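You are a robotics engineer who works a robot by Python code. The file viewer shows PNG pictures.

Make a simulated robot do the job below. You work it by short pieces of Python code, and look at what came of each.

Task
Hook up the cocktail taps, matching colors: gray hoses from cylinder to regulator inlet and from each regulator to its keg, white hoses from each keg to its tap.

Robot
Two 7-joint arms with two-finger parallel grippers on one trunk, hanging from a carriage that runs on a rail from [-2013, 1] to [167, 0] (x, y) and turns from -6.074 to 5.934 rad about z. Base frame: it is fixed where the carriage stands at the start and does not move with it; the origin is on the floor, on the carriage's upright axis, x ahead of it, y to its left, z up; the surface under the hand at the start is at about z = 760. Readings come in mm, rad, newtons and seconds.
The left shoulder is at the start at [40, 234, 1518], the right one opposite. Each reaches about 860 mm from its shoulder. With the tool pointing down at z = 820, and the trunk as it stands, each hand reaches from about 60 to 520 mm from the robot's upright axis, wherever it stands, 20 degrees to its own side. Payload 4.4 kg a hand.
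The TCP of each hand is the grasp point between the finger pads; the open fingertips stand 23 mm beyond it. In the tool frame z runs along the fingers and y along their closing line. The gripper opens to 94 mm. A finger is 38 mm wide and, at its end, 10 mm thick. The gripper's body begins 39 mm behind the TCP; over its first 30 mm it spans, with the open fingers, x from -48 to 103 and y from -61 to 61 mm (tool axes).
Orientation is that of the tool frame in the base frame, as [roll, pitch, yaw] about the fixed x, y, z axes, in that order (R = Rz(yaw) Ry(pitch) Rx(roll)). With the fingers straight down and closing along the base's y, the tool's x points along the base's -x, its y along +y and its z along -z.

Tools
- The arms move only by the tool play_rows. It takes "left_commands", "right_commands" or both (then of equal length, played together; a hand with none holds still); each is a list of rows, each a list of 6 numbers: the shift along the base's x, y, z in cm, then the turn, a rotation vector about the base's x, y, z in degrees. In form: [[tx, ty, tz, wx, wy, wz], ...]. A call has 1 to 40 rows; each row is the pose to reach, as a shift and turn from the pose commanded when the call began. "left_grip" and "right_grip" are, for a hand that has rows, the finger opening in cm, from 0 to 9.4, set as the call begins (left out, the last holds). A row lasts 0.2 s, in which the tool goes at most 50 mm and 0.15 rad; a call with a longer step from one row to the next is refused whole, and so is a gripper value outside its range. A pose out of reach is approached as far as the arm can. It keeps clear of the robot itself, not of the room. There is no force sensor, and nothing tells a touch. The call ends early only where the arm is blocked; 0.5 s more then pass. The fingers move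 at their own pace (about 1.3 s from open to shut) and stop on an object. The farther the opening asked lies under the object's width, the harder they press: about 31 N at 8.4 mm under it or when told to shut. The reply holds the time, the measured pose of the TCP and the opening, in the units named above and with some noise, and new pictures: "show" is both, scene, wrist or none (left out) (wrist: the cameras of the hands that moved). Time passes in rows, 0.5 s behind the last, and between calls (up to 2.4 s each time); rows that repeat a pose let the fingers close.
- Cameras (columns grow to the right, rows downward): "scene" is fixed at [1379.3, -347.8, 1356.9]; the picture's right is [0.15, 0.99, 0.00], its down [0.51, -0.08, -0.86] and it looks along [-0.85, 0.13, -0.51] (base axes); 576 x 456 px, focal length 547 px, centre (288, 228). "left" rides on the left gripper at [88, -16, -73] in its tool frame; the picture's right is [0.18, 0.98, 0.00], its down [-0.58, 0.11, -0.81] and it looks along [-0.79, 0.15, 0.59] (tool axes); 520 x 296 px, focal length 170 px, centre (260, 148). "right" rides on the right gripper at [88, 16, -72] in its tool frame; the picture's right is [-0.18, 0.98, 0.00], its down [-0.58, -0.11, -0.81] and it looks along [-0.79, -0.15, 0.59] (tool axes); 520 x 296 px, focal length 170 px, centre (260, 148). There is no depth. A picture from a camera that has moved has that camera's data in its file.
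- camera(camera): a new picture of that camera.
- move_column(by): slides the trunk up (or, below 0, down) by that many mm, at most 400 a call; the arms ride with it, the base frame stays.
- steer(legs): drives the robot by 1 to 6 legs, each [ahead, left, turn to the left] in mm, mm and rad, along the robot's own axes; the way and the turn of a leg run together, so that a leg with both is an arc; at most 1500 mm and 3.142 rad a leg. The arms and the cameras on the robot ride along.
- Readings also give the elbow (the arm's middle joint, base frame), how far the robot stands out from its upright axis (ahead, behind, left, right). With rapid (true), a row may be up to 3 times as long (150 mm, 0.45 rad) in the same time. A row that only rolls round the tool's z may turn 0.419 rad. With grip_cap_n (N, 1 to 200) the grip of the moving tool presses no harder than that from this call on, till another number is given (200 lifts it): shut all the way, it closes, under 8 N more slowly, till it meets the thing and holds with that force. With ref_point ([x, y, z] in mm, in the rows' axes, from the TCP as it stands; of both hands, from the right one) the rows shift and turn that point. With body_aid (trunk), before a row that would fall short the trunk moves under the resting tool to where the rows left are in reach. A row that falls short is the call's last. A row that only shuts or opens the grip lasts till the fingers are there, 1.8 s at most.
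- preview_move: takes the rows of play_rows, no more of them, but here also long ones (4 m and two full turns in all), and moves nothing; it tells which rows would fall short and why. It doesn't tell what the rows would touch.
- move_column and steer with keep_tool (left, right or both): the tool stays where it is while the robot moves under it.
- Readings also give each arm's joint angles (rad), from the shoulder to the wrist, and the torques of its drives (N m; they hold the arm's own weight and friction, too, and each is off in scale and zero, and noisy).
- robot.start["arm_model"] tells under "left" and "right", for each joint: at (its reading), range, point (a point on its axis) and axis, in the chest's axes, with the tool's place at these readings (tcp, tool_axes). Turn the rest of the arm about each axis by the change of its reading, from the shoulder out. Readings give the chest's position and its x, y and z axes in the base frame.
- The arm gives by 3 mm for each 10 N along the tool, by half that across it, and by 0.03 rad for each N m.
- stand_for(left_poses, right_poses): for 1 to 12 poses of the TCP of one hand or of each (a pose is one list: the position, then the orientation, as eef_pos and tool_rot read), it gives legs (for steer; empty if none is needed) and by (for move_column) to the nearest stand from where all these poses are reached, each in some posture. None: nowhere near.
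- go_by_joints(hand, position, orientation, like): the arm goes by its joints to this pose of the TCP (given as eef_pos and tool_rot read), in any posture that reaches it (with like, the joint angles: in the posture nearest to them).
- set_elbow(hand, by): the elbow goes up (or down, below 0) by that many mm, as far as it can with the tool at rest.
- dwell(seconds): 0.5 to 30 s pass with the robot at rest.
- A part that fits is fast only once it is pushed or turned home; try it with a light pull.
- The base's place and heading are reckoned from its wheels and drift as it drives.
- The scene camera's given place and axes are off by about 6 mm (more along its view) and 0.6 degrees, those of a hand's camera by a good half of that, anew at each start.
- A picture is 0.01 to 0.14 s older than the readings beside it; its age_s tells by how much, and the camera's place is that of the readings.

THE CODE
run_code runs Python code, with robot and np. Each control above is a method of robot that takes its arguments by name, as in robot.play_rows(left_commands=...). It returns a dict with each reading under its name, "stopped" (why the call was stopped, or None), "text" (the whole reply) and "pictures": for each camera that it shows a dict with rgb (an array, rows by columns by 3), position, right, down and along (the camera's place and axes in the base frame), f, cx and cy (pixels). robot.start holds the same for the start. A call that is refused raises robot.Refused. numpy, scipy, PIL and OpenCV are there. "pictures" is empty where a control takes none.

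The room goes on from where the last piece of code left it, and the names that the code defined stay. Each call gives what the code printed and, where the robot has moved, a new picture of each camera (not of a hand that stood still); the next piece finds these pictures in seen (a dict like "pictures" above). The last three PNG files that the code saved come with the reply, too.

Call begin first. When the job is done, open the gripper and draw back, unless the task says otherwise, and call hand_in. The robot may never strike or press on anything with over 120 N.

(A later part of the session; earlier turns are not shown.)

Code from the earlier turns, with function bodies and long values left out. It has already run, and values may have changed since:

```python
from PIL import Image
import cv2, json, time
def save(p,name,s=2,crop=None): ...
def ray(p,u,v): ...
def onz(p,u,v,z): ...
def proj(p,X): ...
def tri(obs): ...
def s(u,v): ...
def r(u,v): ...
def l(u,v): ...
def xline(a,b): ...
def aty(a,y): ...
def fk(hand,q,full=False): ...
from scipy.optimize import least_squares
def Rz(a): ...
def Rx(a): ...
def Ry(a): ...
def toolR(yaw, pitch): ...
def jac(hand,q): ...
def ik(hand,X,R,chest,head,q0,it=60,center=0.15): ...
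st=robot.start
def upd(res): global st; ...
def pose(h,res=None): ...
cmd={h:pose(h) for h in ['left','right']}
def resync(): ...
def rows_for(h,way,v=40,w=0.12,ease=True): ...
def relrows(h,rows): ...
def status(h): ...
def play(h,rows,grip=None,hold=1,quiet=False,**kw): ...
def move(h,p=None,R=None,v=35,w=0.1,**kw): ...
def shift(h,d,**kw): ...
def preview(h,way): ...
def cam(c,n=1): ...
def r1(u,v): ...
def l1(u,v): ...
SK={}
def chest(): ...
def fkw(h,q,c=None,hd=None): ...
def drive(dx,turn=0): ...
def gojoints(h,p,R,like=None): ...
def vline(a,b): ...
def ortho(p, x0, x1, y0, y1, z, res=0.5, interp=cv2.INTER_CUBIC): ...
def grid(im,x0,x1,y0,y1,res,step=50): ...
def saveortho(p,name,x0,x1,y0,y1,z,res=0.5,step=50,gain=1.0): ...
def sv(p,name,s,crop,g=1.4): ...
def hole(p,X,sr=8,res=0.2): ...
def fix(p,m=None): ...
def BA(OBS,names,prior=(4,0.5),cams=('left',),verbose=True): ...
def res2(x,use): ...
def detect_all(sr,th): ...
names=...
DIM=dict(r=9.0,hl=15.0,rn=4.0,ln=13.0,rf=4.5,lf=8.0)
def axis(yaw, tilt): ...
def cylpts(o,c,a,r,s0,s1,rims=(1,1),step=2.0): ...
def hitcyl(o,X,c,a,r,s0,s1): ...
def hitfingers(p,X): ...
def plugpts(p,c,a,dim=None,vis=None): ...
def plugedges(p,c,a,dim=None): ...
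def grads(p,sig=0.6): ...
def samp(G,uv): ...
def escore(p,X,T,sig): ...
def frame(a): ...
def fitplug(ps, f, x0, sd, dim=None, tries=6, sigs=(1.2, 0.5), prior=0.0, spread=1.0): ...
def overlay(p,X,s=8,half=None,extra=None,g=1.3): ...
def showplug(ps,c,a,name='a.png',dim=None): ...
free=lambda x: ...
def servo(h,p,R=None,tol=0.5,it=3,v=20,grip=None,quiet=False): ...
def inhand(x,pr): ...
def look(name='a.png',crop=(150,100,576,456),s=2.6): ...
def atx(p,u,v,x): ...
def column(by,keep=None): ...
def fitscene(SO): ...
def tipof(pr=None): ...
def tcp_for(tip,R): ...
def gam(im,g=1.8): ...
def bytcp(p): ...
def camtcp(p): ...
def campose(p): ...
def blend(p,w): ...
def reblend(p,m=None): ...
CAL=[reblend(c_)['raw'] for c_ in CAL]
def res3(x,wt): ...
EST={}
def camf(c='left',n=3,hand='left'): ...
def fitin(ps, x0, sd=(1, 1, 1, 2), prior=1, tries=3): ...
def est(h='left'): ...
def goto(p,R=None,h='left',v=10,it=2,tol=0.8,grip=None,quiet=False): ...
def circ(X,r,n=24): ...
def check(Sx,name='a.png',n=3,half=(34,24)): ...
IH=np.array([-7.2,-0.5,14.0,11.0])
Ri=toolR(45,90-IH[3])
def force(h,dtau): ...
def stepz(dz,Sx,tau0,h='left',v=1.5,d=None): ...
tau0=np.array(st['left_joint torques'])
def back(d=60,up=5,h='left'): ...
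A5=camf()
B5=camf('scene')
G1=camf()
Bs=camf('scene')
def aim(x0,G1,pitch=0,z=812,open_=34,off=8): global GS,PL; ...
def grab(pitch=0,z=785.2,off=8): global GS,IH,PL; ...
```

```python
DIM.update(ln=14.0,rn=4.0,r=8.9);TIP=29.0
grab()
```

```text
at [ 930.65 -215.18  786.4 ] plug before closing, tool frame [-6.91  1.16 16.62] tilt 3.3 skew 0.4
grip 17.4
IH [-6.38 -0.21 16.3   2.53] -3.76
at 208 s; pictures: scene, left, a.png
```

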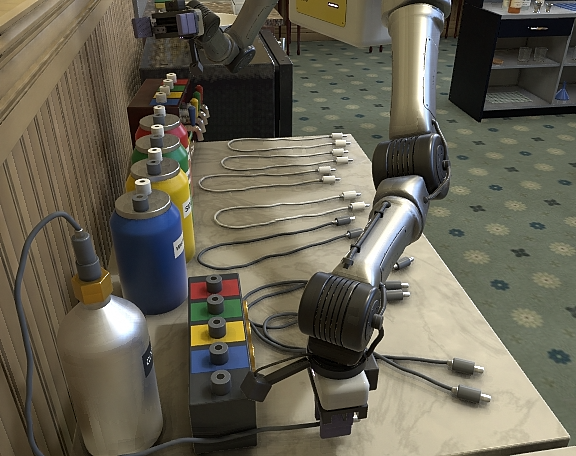

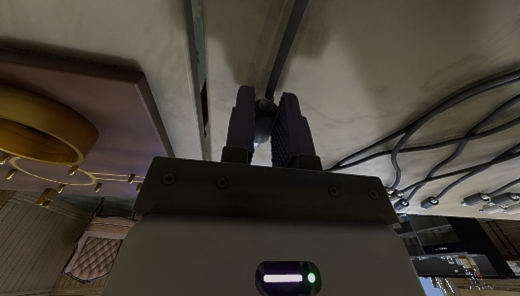

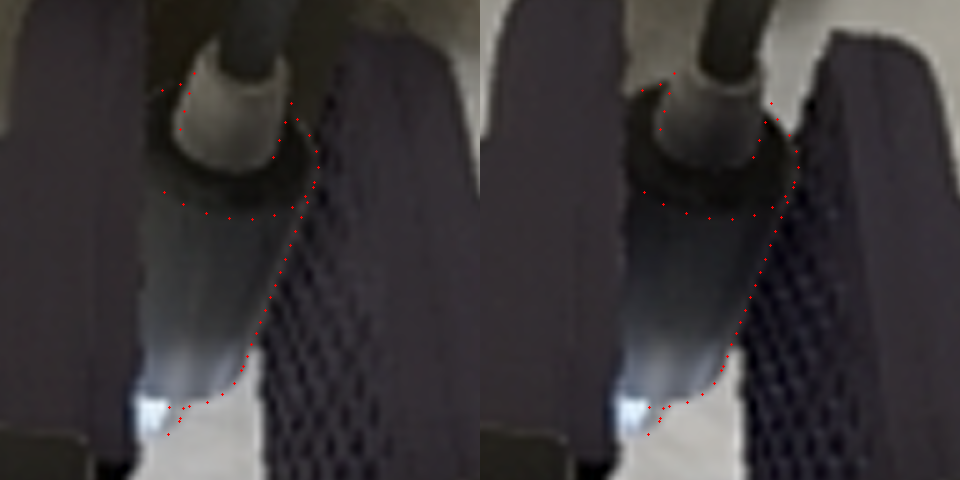

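```python
def hover(Sx,yaw,hgt=8,via=25):
    global Ri
    Ri=toolR(yaw,90-IH[3])
    move('left',tcp_for(Sx+[0,0,via],Ri),Ri,v=10,quiet=True)
    goto(tcp_for(Sx+[0,0,hgt],Ri),Ri,v=5)
    return check(Sx)
move('left',[935,-215,860],toolR(5,15),v=10,quiet=True)
move('left',[930,-260,930],toolR(12,70),v=10,quiet=True)
move('left',[915,-310,945],toolR(10,87),v=10)
look('b.png',(0,100,576,456),2)
A,B=hover(SK['rI'],10)
```

```text
left at [ 914.4 -309.8  946.3] err [-0.6  0.2  1.3] rot err [-0.29 -0.2   0.16] grip 17.4 q [0.421, 0.267, 1.052, 1.232, 1.244, -1.215, 1.689] elb [565.8, -81.9, 951.9] chest z 1268.7
goto left at [ 901.89 -334.99  915.77] miss [-0.28 -0.15  0.78] rot [ 0.33 -0.08 -0.02] grip 17.4 q [0.44, 0.239, 1.04, 1.148, 1.253, -1.168, 1.595]
tip-socket (model) [-0.24  0.05  8.69] axis [ 0.    0.01 -1.  ]
at 218 s; pictures: scene, left, b.png, a.png
```

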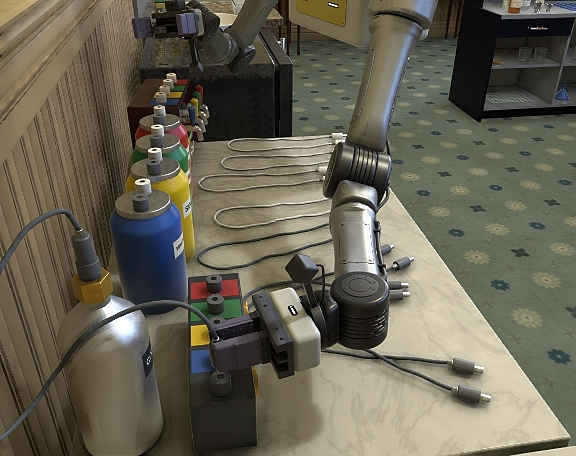

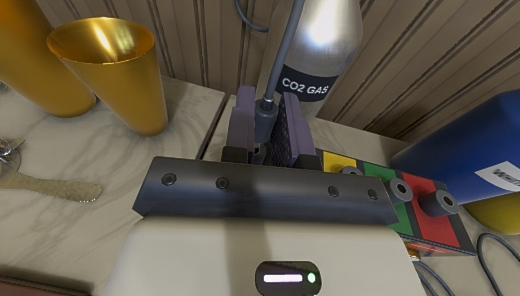

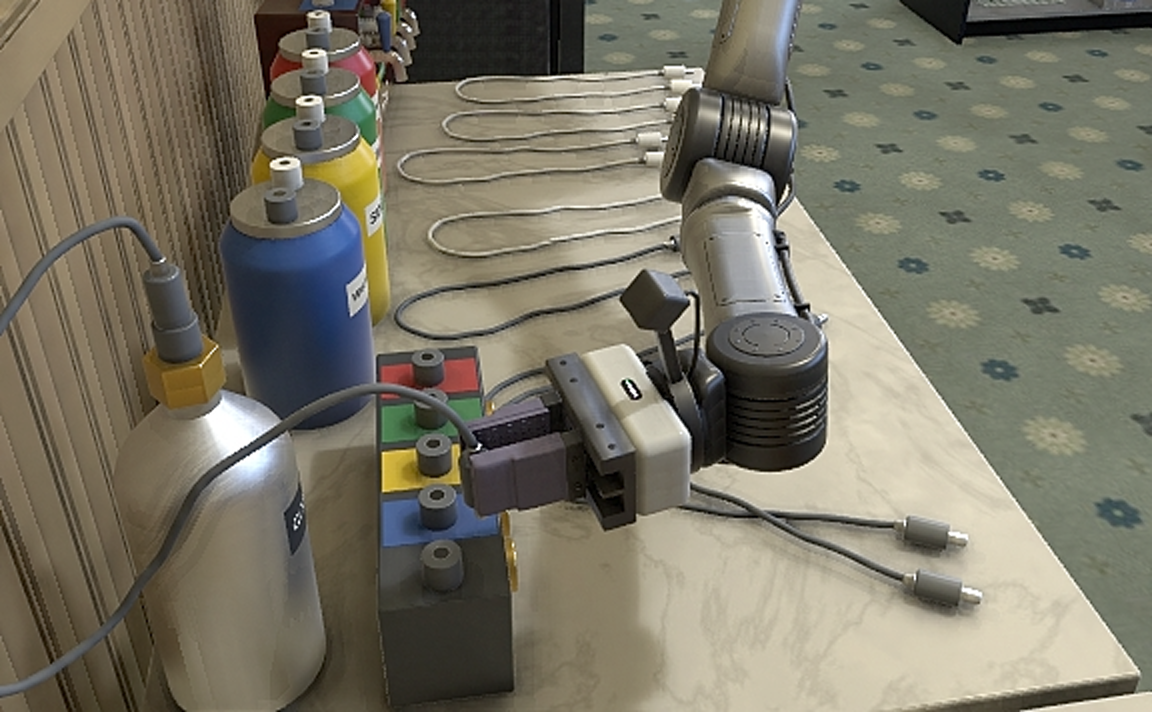

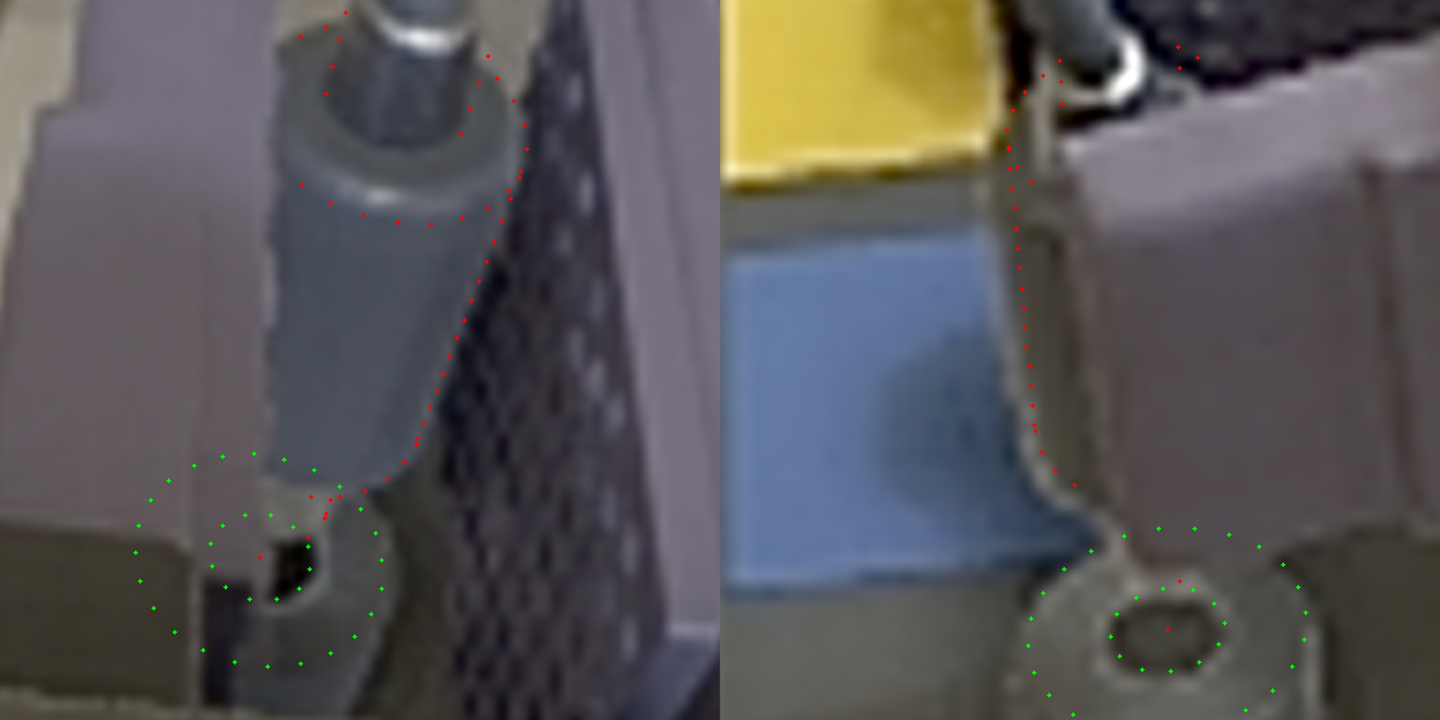

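```python
def push(Sx,nudge=(0,0),maxlag=9.0):
    global tau0
    c_,a_=inhand(IH,est());tip=c_+a_*TIP-Sx
    shift('left',[nudge[0],nudge[1],-(tip[2]-3.5)],v=1.5,hold=2,quiet=True);tau0=np.array(st['left_joint torques'])
    lag0=(est()[0]-cmd['left'][0])[2];log=[]
    for i in range(22):
        shift('left',[0,0,-2],v=1.5,hold=0,quiet=True)
        c_,a_=inhand(IH,est());tip=c_+a_*TIP-Sx;lag=(EST['left'][0]-cmd['left'][0])[2]-lag0
        F=force('left',np.array(st['left_joint torques'])-tau0);log.append((round(float(tip[2]),1),round(float(lag),1),int(F[2])))
        if tip[2]>-4 and lag>5.5: print('BLOCKED EARLY',log);return False
        if lag>maxlag or F[2]<-24 or tip[2]<-17: break
    print('push (tip z, lag, Fz)',log,'tip',tip);z0=tip[2]
    if z0>-11: print('NOT DEEP');shift('left',[0,0,lag],v=3,quiet=True);return False
    shift('left',[0,0,lag+2],v=3,hold=0,quiet=True);log=[]
    for i in range(4):
        shift('left',[0,0,1.5],v=1.5,hold=0,quiet=True)
        c_,a_=inhand(IH,est());tip=c_+a_*TIP-Sx;lag=(EST['left'][0]-cmd['left'][0])[2]-lag0
        F=force('left',np.array(st['left_joint torques'])-tau0);log.append((round(float(tip[2]),1),round(float(lag),1),int(F[2])))
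        if lag<-3.5 or tip[2]>z0+2.5: break
    print('pull',log);held=tip[2]<z0+2.5
    shift('left',[0,0,lag-1.5],v=3,hold=1,quiet=True)
    print('HELD' if held else 'CAME OUT');return held
def release(Sx,open_=30,d=55,up=5,name='a.png'):
    play('left',[cmd['left']],grip=open_,hold=4,quiet=True);back(d,up)
    A=camf();B=camf('scene');c_=Sx+[0,0,14.5];a_=np.array([0,0,-1.])
    ims=[overlay(p,plugedges(p,c_,a_,dict(DIM,ln=0.1))[0],half=hf,g=1.5) for p,hf in((A,40),(B,30))]
    Image.fromarray(np.hstack(ims)).save(name)
if push(SK['rI'],(-0.5,0.4)): release(SK['rI'])
```

```text
push (tip z, lag, Fz) [(2.7, 1.2, 0), (-1.2, -0.8, 0), (-2.4, -0.0, -1), (-4.8, -0.4, -2), (-5.8, 0.5, -4), (-7.4, 1.0, -3), (-8.8, 1.6, -4), (-9.8, 2.5, -7), (-10.5, 3.7, -10), (-12.7, 3.5, -10), (-14.8, 3.3, -11), (-14.9, 5.2, -15), (-15.7, 6.2, -22), (-15.4, 8.5, -27)] tip [ -0.09  -0.46 -15.37]
pull [(-14.8, -2.5, 2), (-15.0, -4.1, 8)]
HELD
at 234 s; pictures: scene, left, a.png
```

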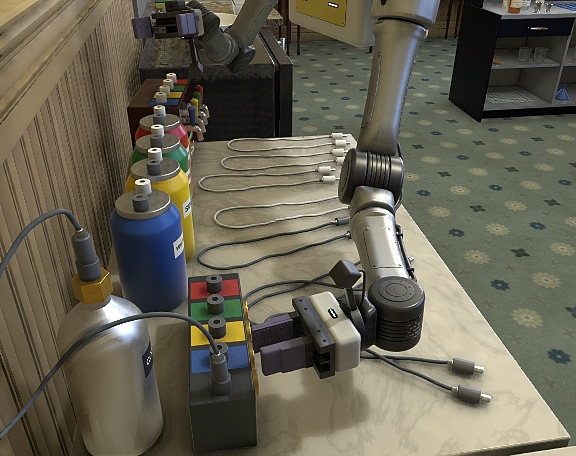

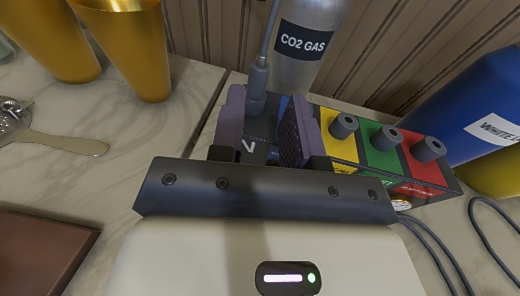

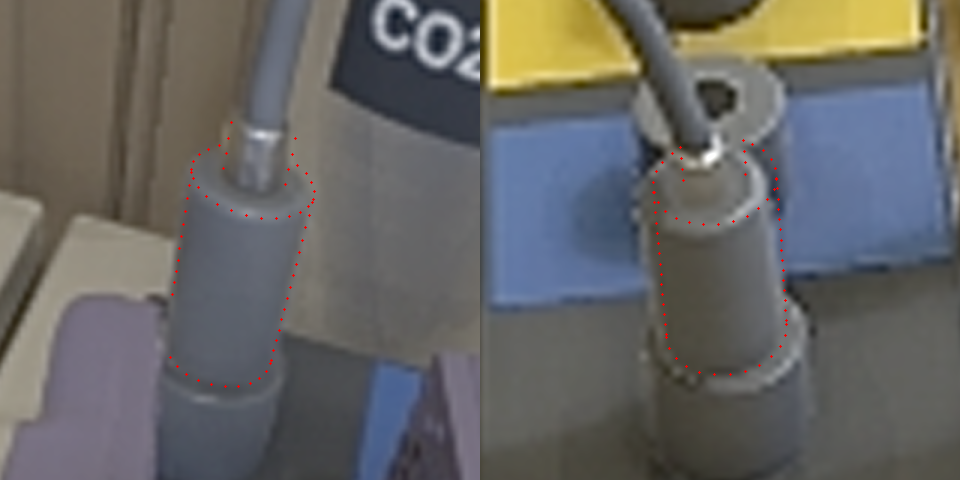

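```python
move('left',[860,-220,980],toolR(5,70),v=15,quiet=True)
move('left',[740,-200,1000],toolR(0,55),v=20,quiet=True)
column(80)
O1=camf();sv(O1,'a.png',3,(0,0,520,200))
c,hd=chest();qn=[0.0,0.1,0.6,1.8,0.8,-1.2,2.2]
for nm,y,z,yaw,pit in [('pick',-40,785,-40,0),('pick',-40,785,0,0),('pick',-40,785,25,0),('keg',-420,995,0,88),('keg',-420,995,20,88),('keg',-420,995,-20,88),('reg',-335,893,-10,88)]:
    out=[]
    for dx in range(200,801,60):
        q,e,m,pts=ik('left',[c[0]+dx,y,z],toolR(yaw,pit),c,hd,qn,40);out.append('%d:%s'%(dx,'%.2f'%m if e<1 else '-'))
    print(nm,yaw,' '.join(out))
```

```text
chest [164.4, 0.2, 1347.4]
pick -40 200:0.25 260:0.28 320:0.32 380:0.38 440:0.47 500:0.54 560:0.57 620:0.62 680:0.69 740:0.76 800:0.43
pick 0 200:0.00 260:0.02 320:0.07 380:0.12 440:0.19 500:0.28 560:0.40 620:0.44 680:0.50 740:0.60 800:0.43
pick 25 200:- 260:- 320:- 380:- 440:0.02 500:0.12 560:0.25 620:0.40 680:0.52 740:0.59 800:0.43
keg 0 200:0.11 260:0.19 320:0.27 380:0.36 440:0.43 500:0.47 560:0.51 620:0.57 680:0.66 740:0.69 800:-
keg 20 200:- 260:- 320:0.00 380:0.08 440:0.17 500:0.26 560:0.35 620:0.43 680:0.52 740:0.63 800:0.60
keg -20 200:0.37 260:0.44 320:0.49 380:0.52 440:0.54 500:0.58 560:0.65 620:0.72 680:0.63 740:- 800:-
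reg -10 200:0.33 260:0.37 320:0.39 380:0.40 440:0.42 500:0.47 560:0.54 620:0.65 680:0.61 740:- 800:-
at 239 s; pictures: scene, right, left, a.png
```

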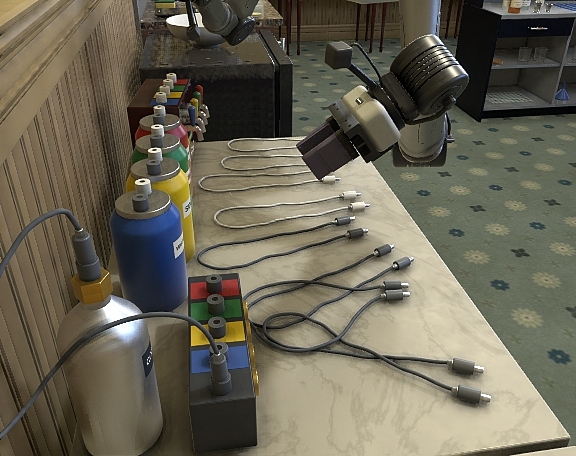

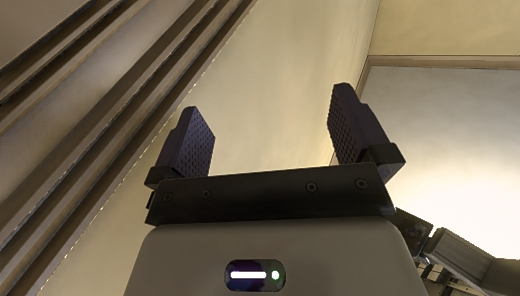

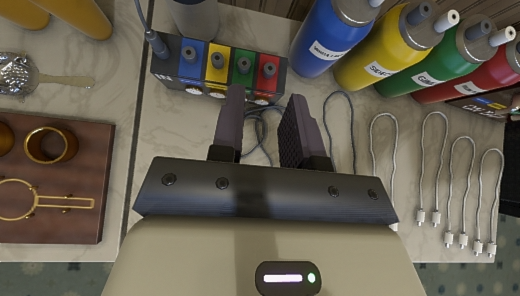

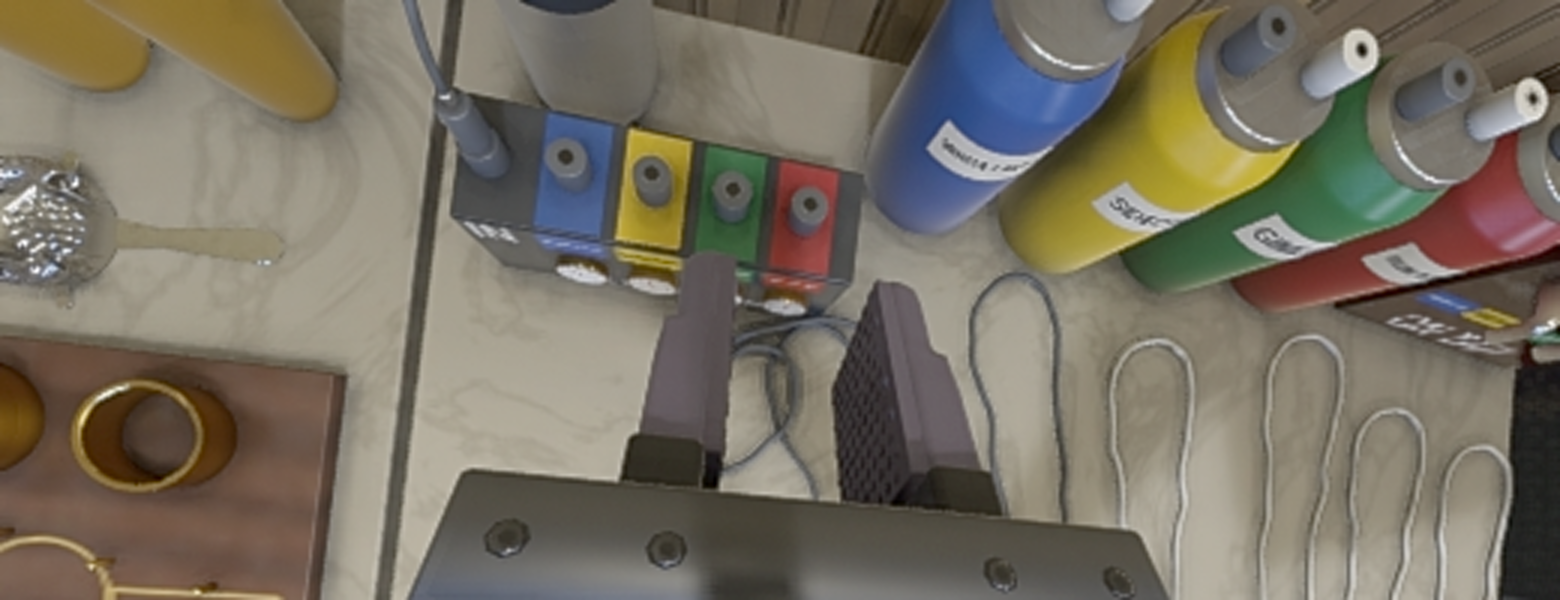

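```python
MAP={n:SK[n].copy() for n in names}
WORLD=[np.eye(3),np.zeros(3)]
_fix0=fix
def camf(c='left',n=3,hand='left'):
    if c=='scene':
        p=fix(cam(c,n));p=dict(p);Rw,tw=WORLD;p['position']=Rw@p['position']+tw
        for k in('right','down','along'):p[k]=Rw@p[k]
        if hand in EST: p['hand']=(EST[hand],st[hand+'_grip_width'])
        return p
    p=cam(c,n);p['hand']=(None,st[c+'_grip_width']);p=reblend(p);EST[c]=p['est'];return p
def detect(ps,ns,sr=9,th=0.88,maxd=330):
    O=[];ims=[]
    for p in ps:
        for n in ns:
            uv=proj(p,SK[n]);d=SK[n]-p['position']
            if not(8<uv[0]<512 and 8<uv[1]<200) or np.linalg.norm(d)>maxd or d@p['along']<0: continue
            if hitfingers(p,circ(SK[n],6,6)).any(): continue
            Y,uv,sc,im=hole(p,SK[n],sr)
            if sc>th: O.append((p,n,Y,np.linalg.norm(d)))
    return O
def reloc(ps,ns=None,sr=10):
    ns=ns or list(MAP);O=detect(ps,ns,sr)
    O=[o for o in O if o[1] in MAP];cen=np.mean([MAP[o[1]] for o in O],0)
    a0=np.arctan2(WORLD[0][1,0],WORLD[0][0,0])
    def T(x): Rw=Rz(x[2]);return Rw,cen-Rw@cen+[x[0],x[1],0]
    f=lambda x:np.r_[np.concatenate([((T(x)[0]@MAP[n]+T(x)[1])-Y)[:2]/(0.4+d/400) for p,n,Y,d in O]),(x[2]-a0)/0.006]
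    so=least_squares(f,[0,0,a0],loss='soft_l1');WORLD[:]=T(so.x)
    for n in MAP: SK[n]=WORLD[0]@MAP[n]+WORLD[1]
    print('reloc',len(O),'obs; shift',so.x[:2],'deg',round(np.degrees(so.x[2]),2),'res',[(n,(Y-SK[n])[:2].round(1).tolist()) for p,n,Y,d in O])
def refine(ps,ns,sr=6,store=True):
    O=detect(ps,ns,sr)
    for n in ns:
        o=[q for q in O if q[1]==n]
        if not o: print(n,'not seen');continue
        w=np.array([1/(0.4+q[3]/400)**2 for q in o]);Y=np.array([q[2] for q in o]);m=w@Y/w.sum()
        print(n,len(o),m,'moved',(m-SK[n])[:2],'spread',Y.std(0)[:2]);SK[n]=m
        if store and len(o)>=2: MAP[n]=WORLD[0].T@(m-WORLD[1])
def views(lst,v=20):
    ps=[]
    for p,yaw,pit in lst:
        move('left',p,toolR(yaw,pit),v=v,hold=2,quiet=True);ps.append(camf())
    return ps
move('left',[700,-220,1060],toolR(0,60),v=20,grip=94,quiet=True)
drive(-315)
ps=views([([420,-370,1050],0,65),([330,-385,1030],10,75),([275,-390,1030],0,80),([240,-395,1040],5,65)])
reloc(ps)
for n in ['kGw','kRg','kRw']: SK[n]=np.array(dict(kGw=[313.2,-435.5,971],kRg=[247,-436,971],kRw=[193,-439,971])[n])+SK['kGg']-MAP['kGg']
refine(ps,['kGg','kGw','kRg','kRw'],9)
save(np.vstack([np.hstack([p['rgb'][:180] for p in ps[i:i+2]]) for i in (0,2)]),'a.png',1.5)
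```

```text
robot [-148.1, 1.8, -1.277] chest (array([-149.2,   -0.4, 1348.9]), np.float64(-1.2800100238785115)) out [449.0, 94.0, 549.0, 552.0]
reloc 11 obs; shift [-0.86  0.11] deg -0.05 res [('kBg', [0.7, -0.1]), ('kBw', [0.2, -0.4]), ('kYw', [0.5, -0.1]), ('kGg', [0.2, -0.1]), ('kBw', [0.6, -0.2]), ('kYg', [1.2, -0.1]), ('kGg', [-0.2, -0.2]), ('kYg', [-0.5, 0.6]), ('kYw', [-0.9, 0.3]), ('kYw', [-0.4, 0.2]), ('kGg', [-1.7, 0.2])]
kGg 3 [ 365.71 -435.34  971.37] moved [-0.57 -0.06] spread [0.81 0.16]
kGw 2 [ 311.71 -435.51  971.  ] moved [-0.64 -0.21] spread [0.57 0.32]
kRg 3 [ 244.   -435.46  971.  ] moved [-2.15  0.34] spread [1.04 0.14]
kRw 2 [ 190.85 -435.54  971.  ] moved [-1.3   3.26] spread [1.36 0.18]
at 249 s; pictures: scene, right, left, a.png
```

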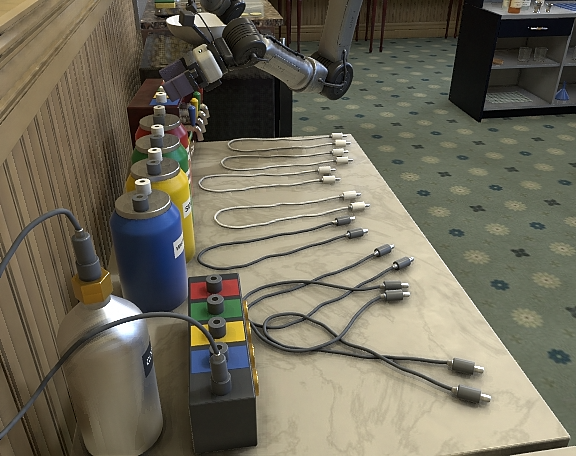

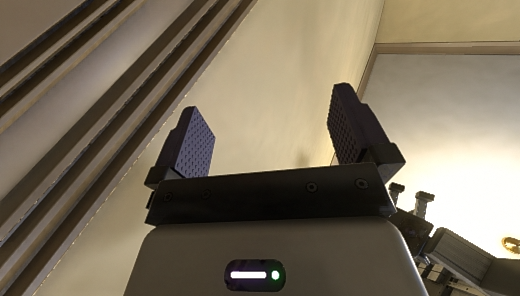

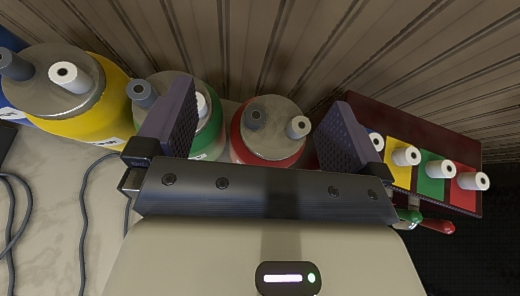

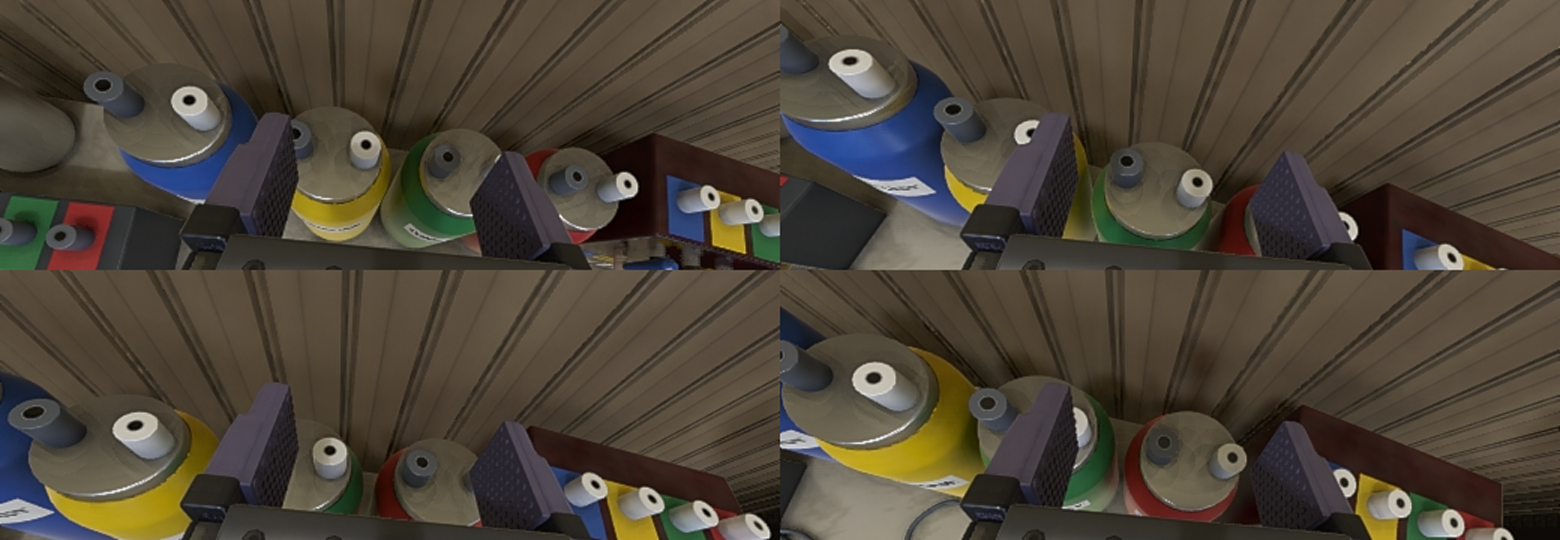

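```python
def survey(x,y,yaw=0,z=865,name='a.png',w=110):
    global G1
    move('left',[x,y,z],toolR(yaw,38),v=18,grip=94,hold=3,quiet=True)
    G1=camf();saveortho(G1,name,x-w-20,x+w+20,y-w,y+70,769,0.25,20,1.3);print(st['left_joint angles'])
move('left',[380,-250,1040],toolR(5,60),v=20,quiet=True)
survey(425,-75,10)
```

```text
[-0.415, 0.129, 0.853, 1.827, 0.92, -1.218, 2.182]
at 255 s; pictures: scene, left, a.png
```

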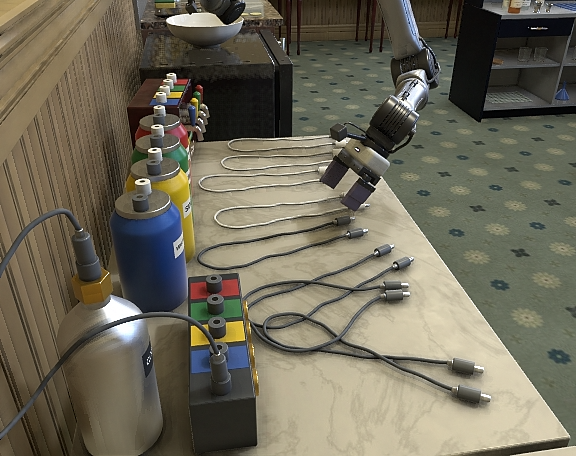

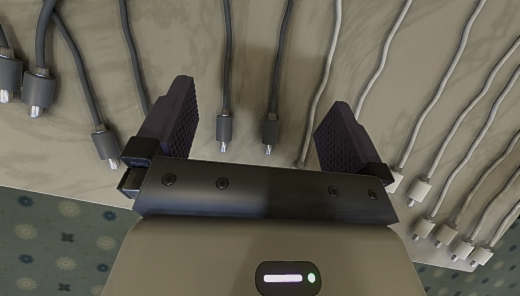

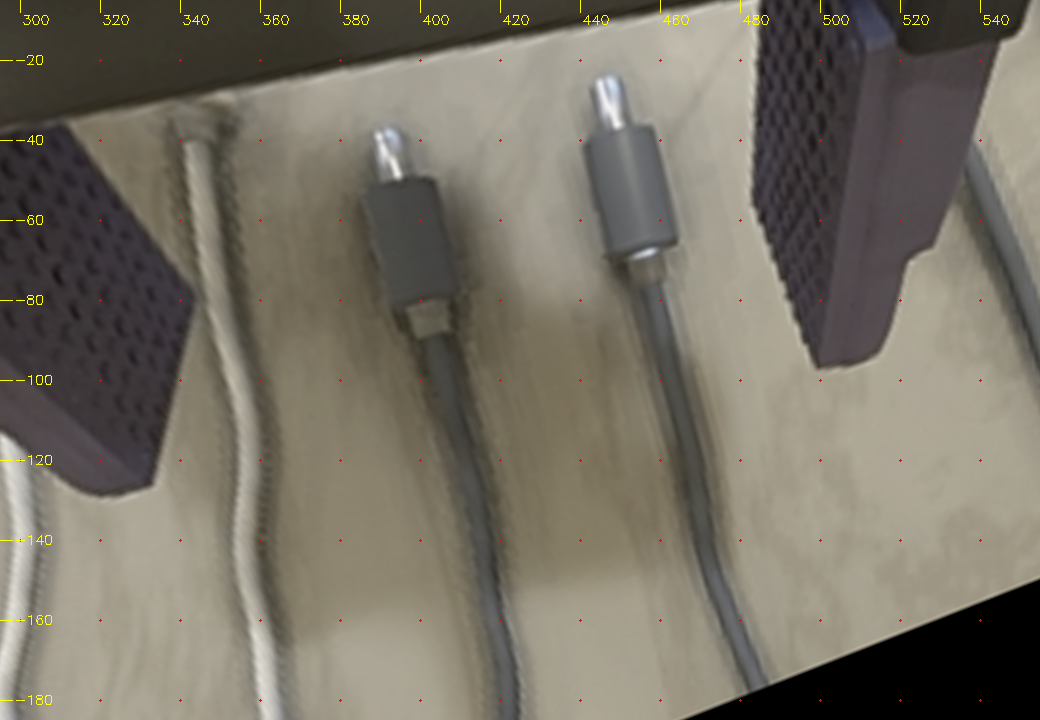

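```python
aim([398,-65,769.3,12,0],G1)
im=Image.open('a.png').copy()
grab(off=9)
im.save('b.png')
```

```text
plug [399.27 -66.81 770.41  12.89   3.5 ] -4.2 q [-0.333, 0.241, 0.572, 1.751, 0.374, -1.583, 2.569]
at [402.36 -77.36 785.24] plug before closing, tool frame [-11.79  -0.17  15.3 ] tilt 2.7 skew 0.6
grip 17.4
IH [-11.47  -0.35  15.79   1.25] -3.86
at 265 s; pictures: scene, left, a.png, b.png
```

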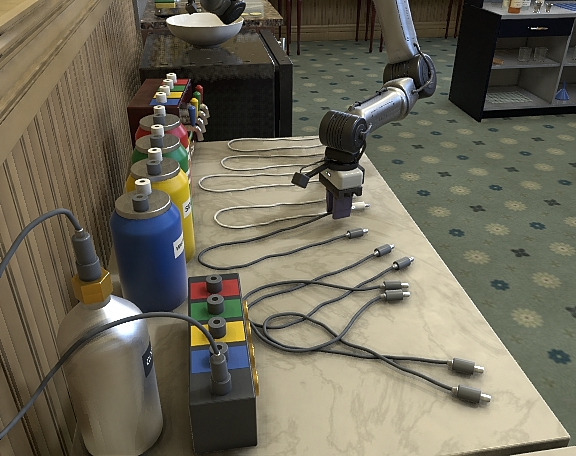

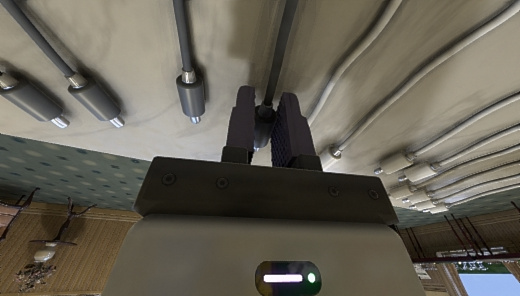

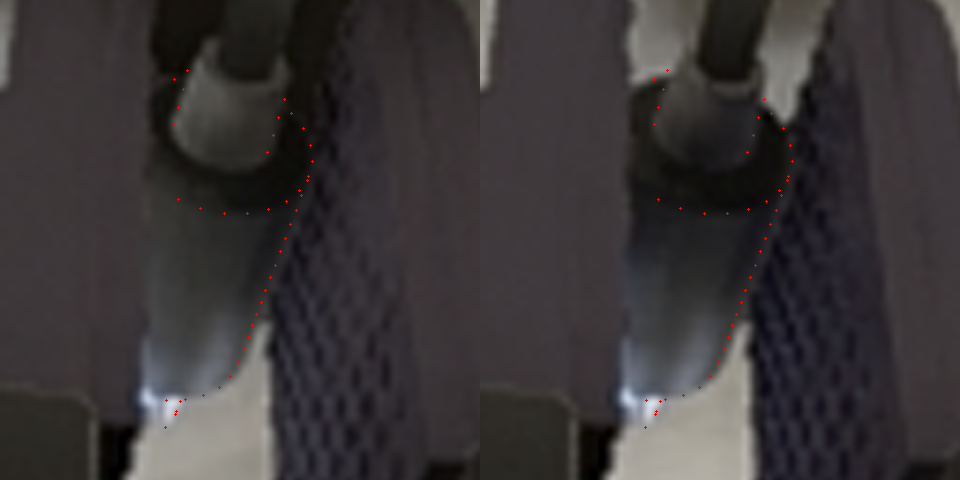

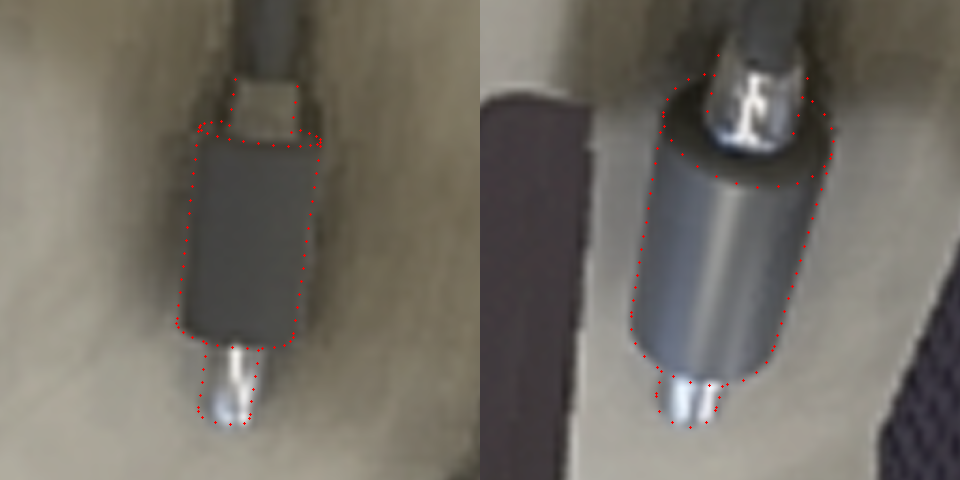

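```python
def look2(name='b.png',crop=(60,40,500,400),s=2.4):
    B=cam('scene',1);A=cam('left',1)
    a=cv2.resize(gam(B['rgb'][crop[1]:crop[3],crop[0]:crop[2]],1.2),None,fx=s,fy=s,interpolation=cv2.INTER_CUBIC)
    b=cv2.resize(gam(A['rgb'][:190],1.3),(a.shape[1],int(190*a.shape[1]/520)),interpolation=cv2.INTER_CUBIC)
    Image.fromarray(np.vstack([a,b])).save(name)
move('left',[390,-130,960],toolR(12,35),v=14,quiet=True)
move('left',[270,-270,1050],toolR(15,80),v=12,quiet=True)
look2('a.png')
move('left',[245,-360,1050],toolR(15,88),v=8,hold=3)
look2('b.png')
```

```text
left at [ 243.9 -357.5 1050.8] err [-1.1  2.5  0.8] rot err [0.32 0.13 0.2 ] grip 17.4 q [-0.202, -0.202, 0.29, 2.157, 0.716, -0.541, 2.346] elb [8.7, 51.4, 981.1] chest z 1348.7
at 276 s; pictures: scene, left, a.png, b.png
```

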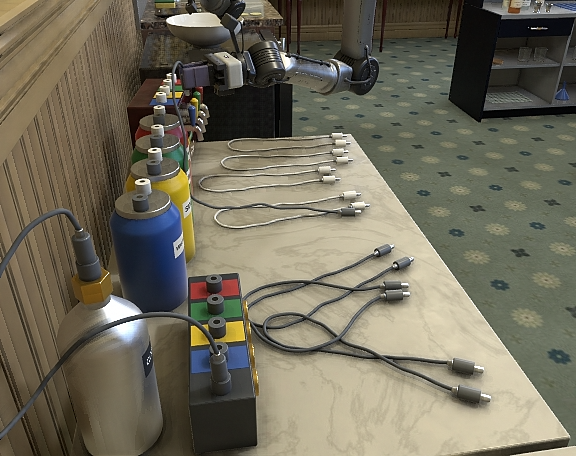

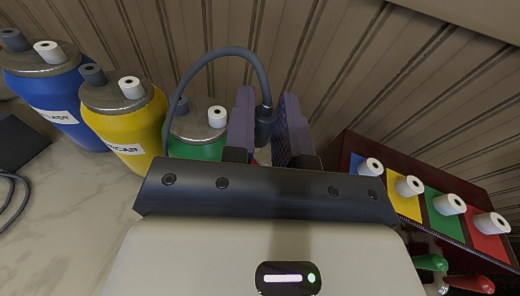

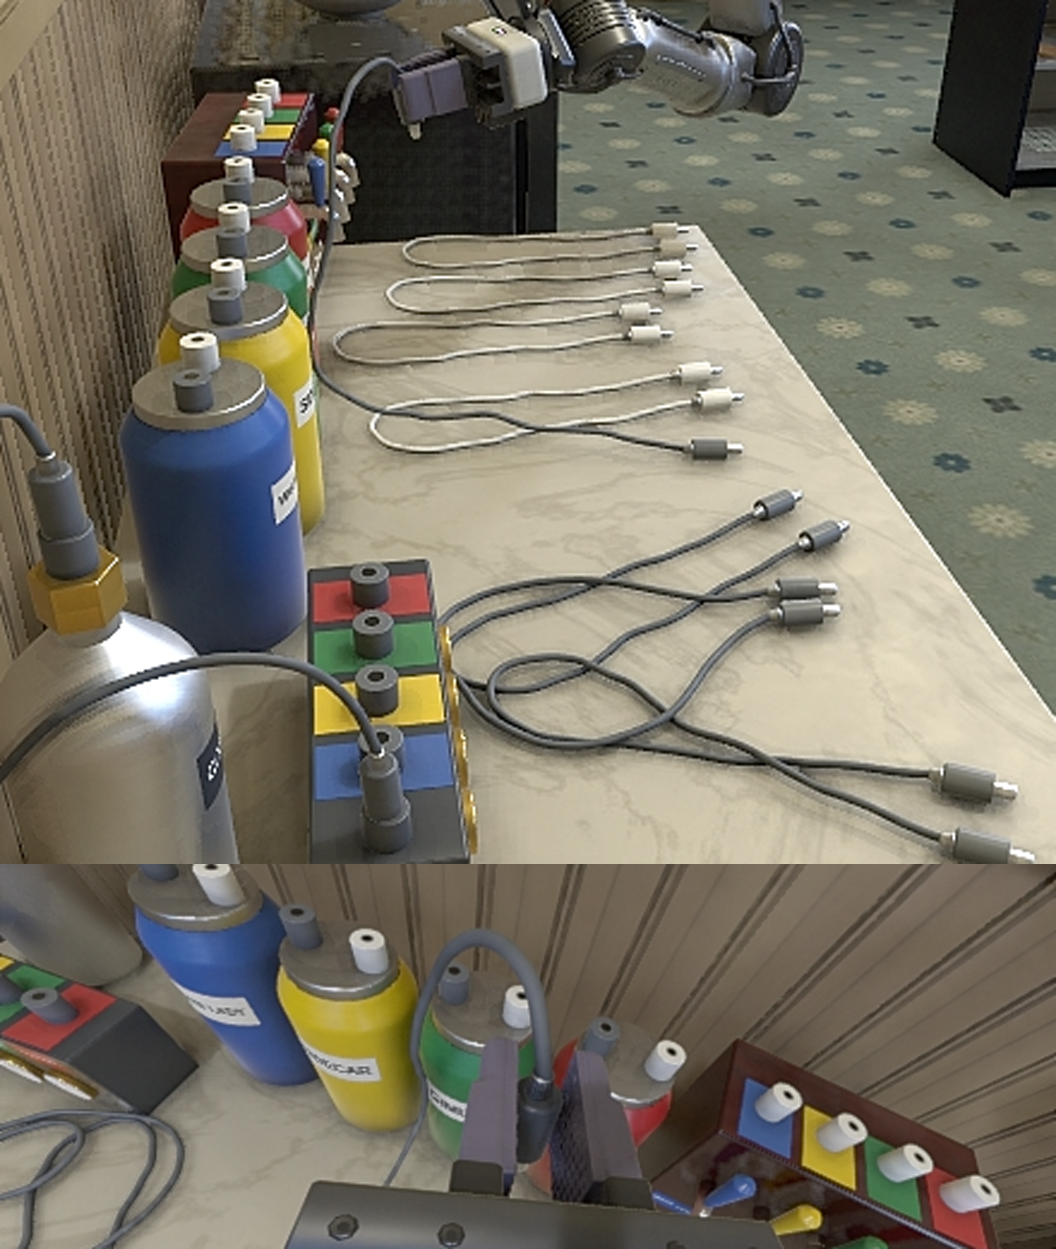

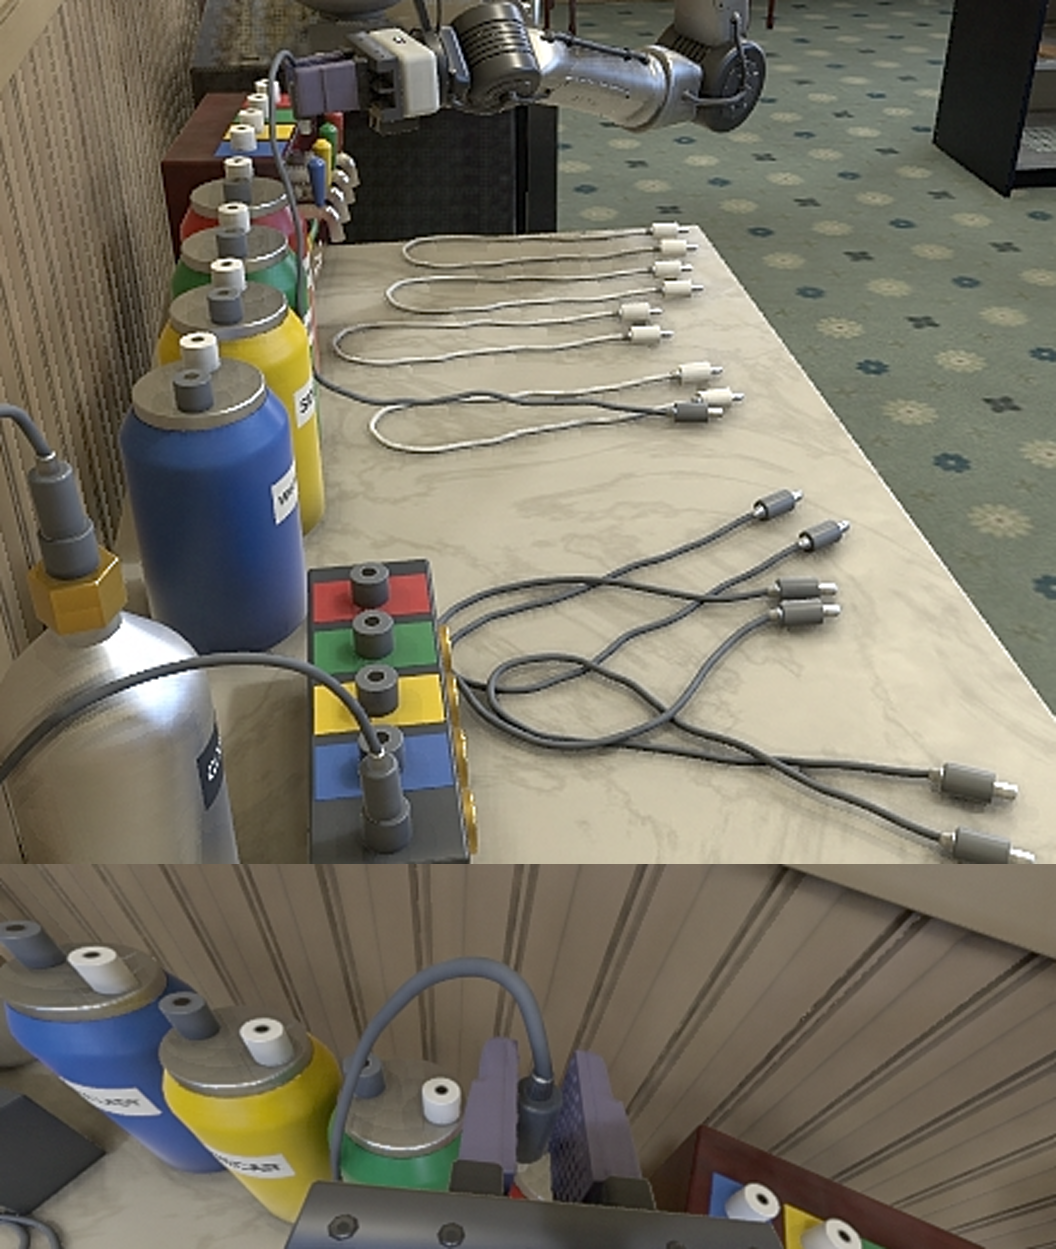

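```python
A,B=hover(SK['kRg'],12,via=22);look2()
```

```text
goto left at [ 239.94 -419.57 1019.11] miss [-0.49  0.76 -0.7 ] rot [ 0.04  0.19 -0.17] grip 17.4 q [-0.087, -0.136, 0.209, 1.932, 0.799, -0.428, 2.264]
tip-socket (model) [-0.67  0.78  7.28] axis [-0.  0. -1.]
at 281 s; pictures: scene, left, a.png, b.png
```

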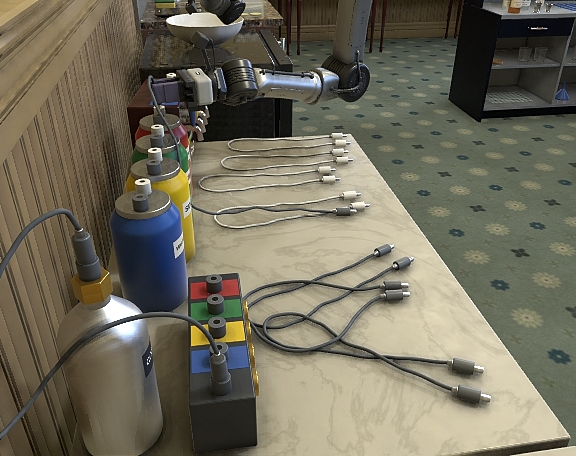

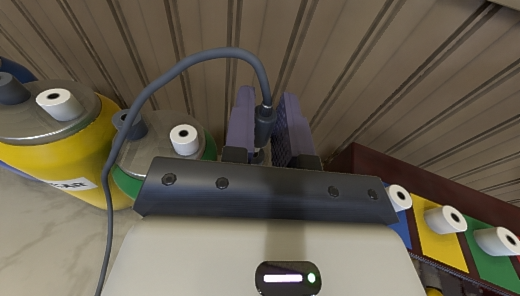

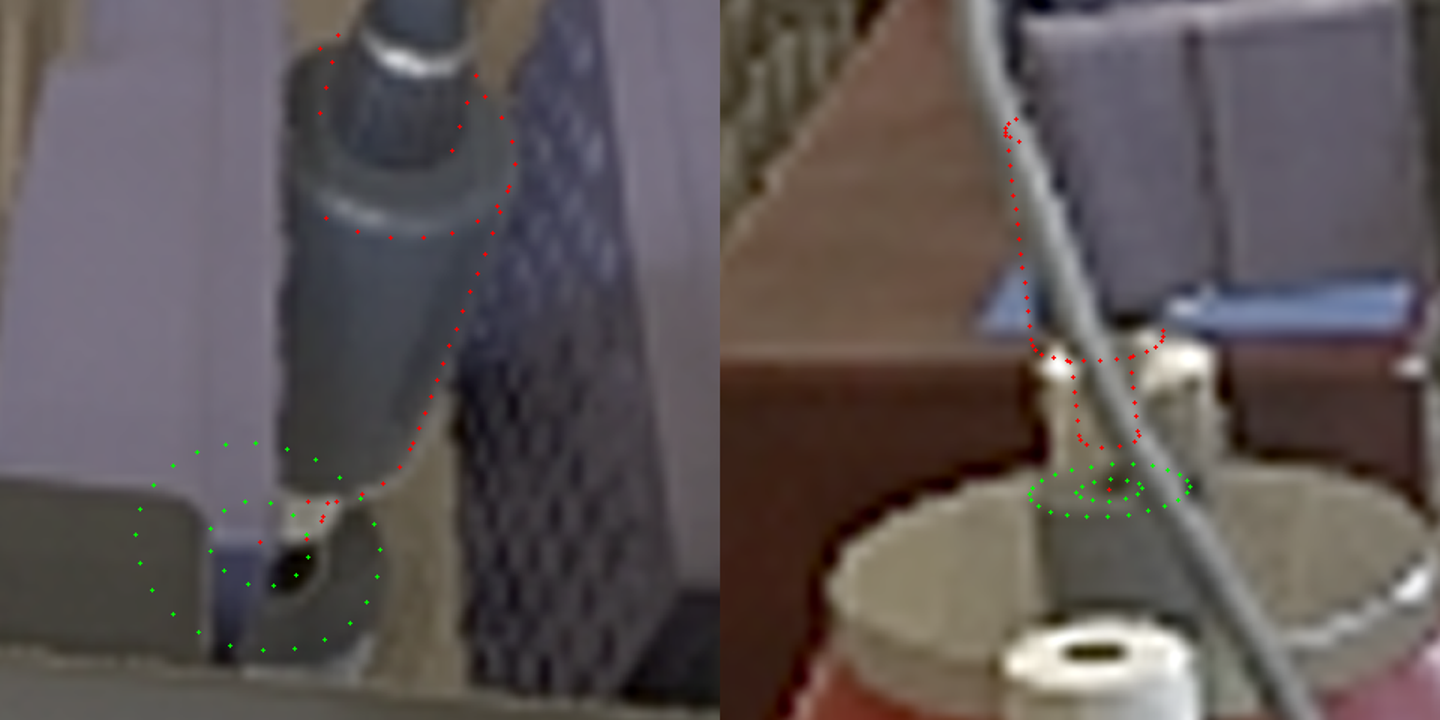

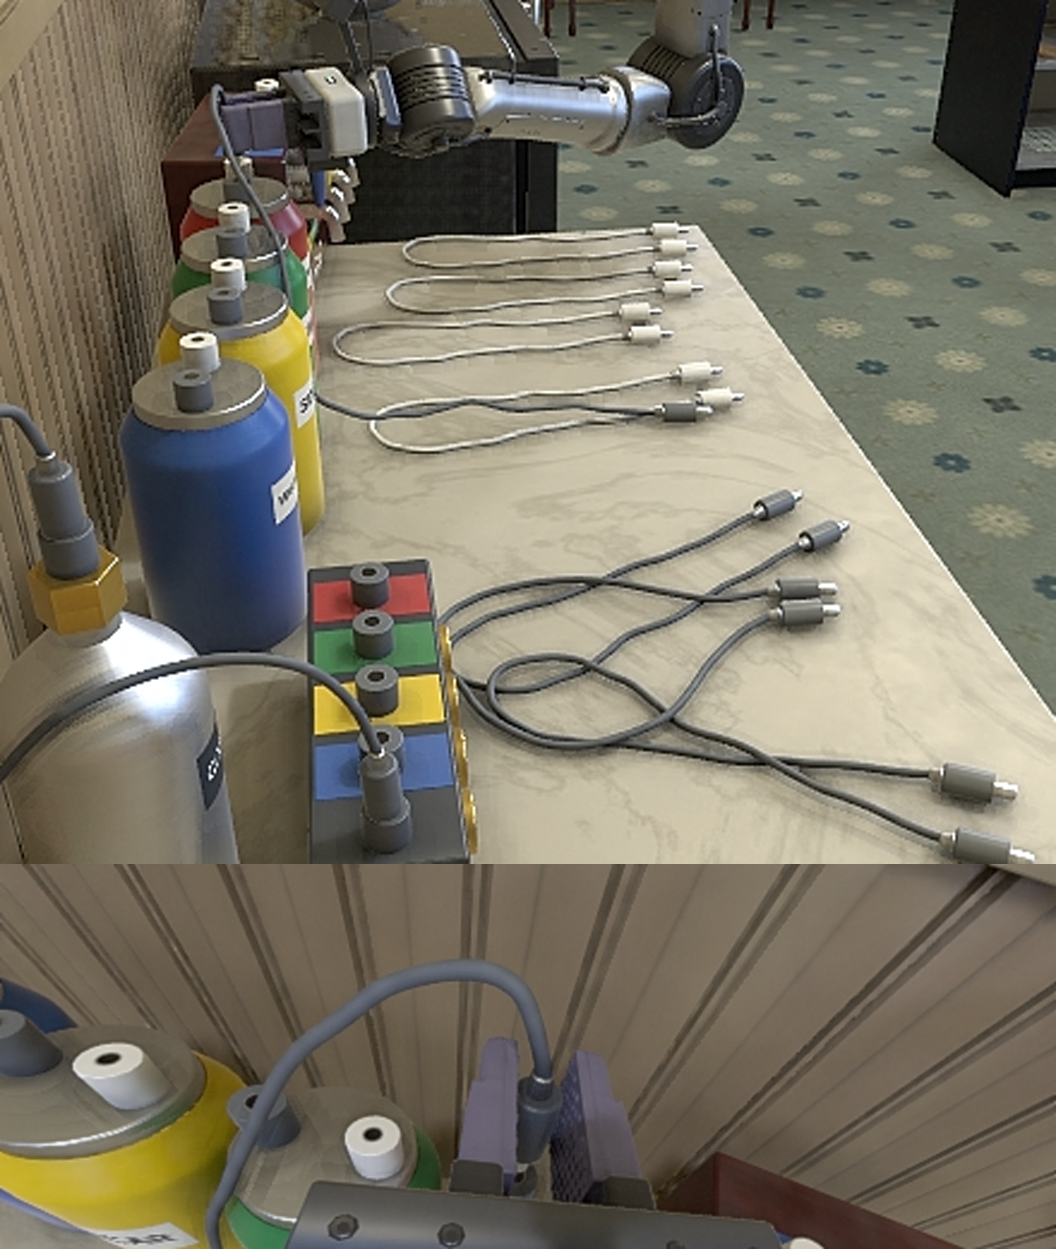

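```python
if push(SK['kRg'],(0,0)): release(SK['kRg'])
```

```text
push (tip z, lag, Fz) [(2.9, 0.5, 0), (0.1, -0.3, 0), (-2.6, -1.0, -1), (-3.5, 0.0, 0), (-5.8, -0.3, -2), (-6.6, 0.9, -4), (-6.5, 3.0, -5), (-9.4, 2.2, -3), (-10.0, 3.5, -7), (-11.4, 4.1, -11), (-15.3, 2.1, -10), (-15.9, 3.6, -10), (-16.4, 5.0, -15), (-16.2, 7.1, -20), (-16.2, 9.0, -24)] tip [  0.08  -1.36 -16.19]
pull [(-15.6, -2.5, 7), (-15.6, -4.0, 8)]
HELD
at 297 s; pictures: scene, left, a.png
```

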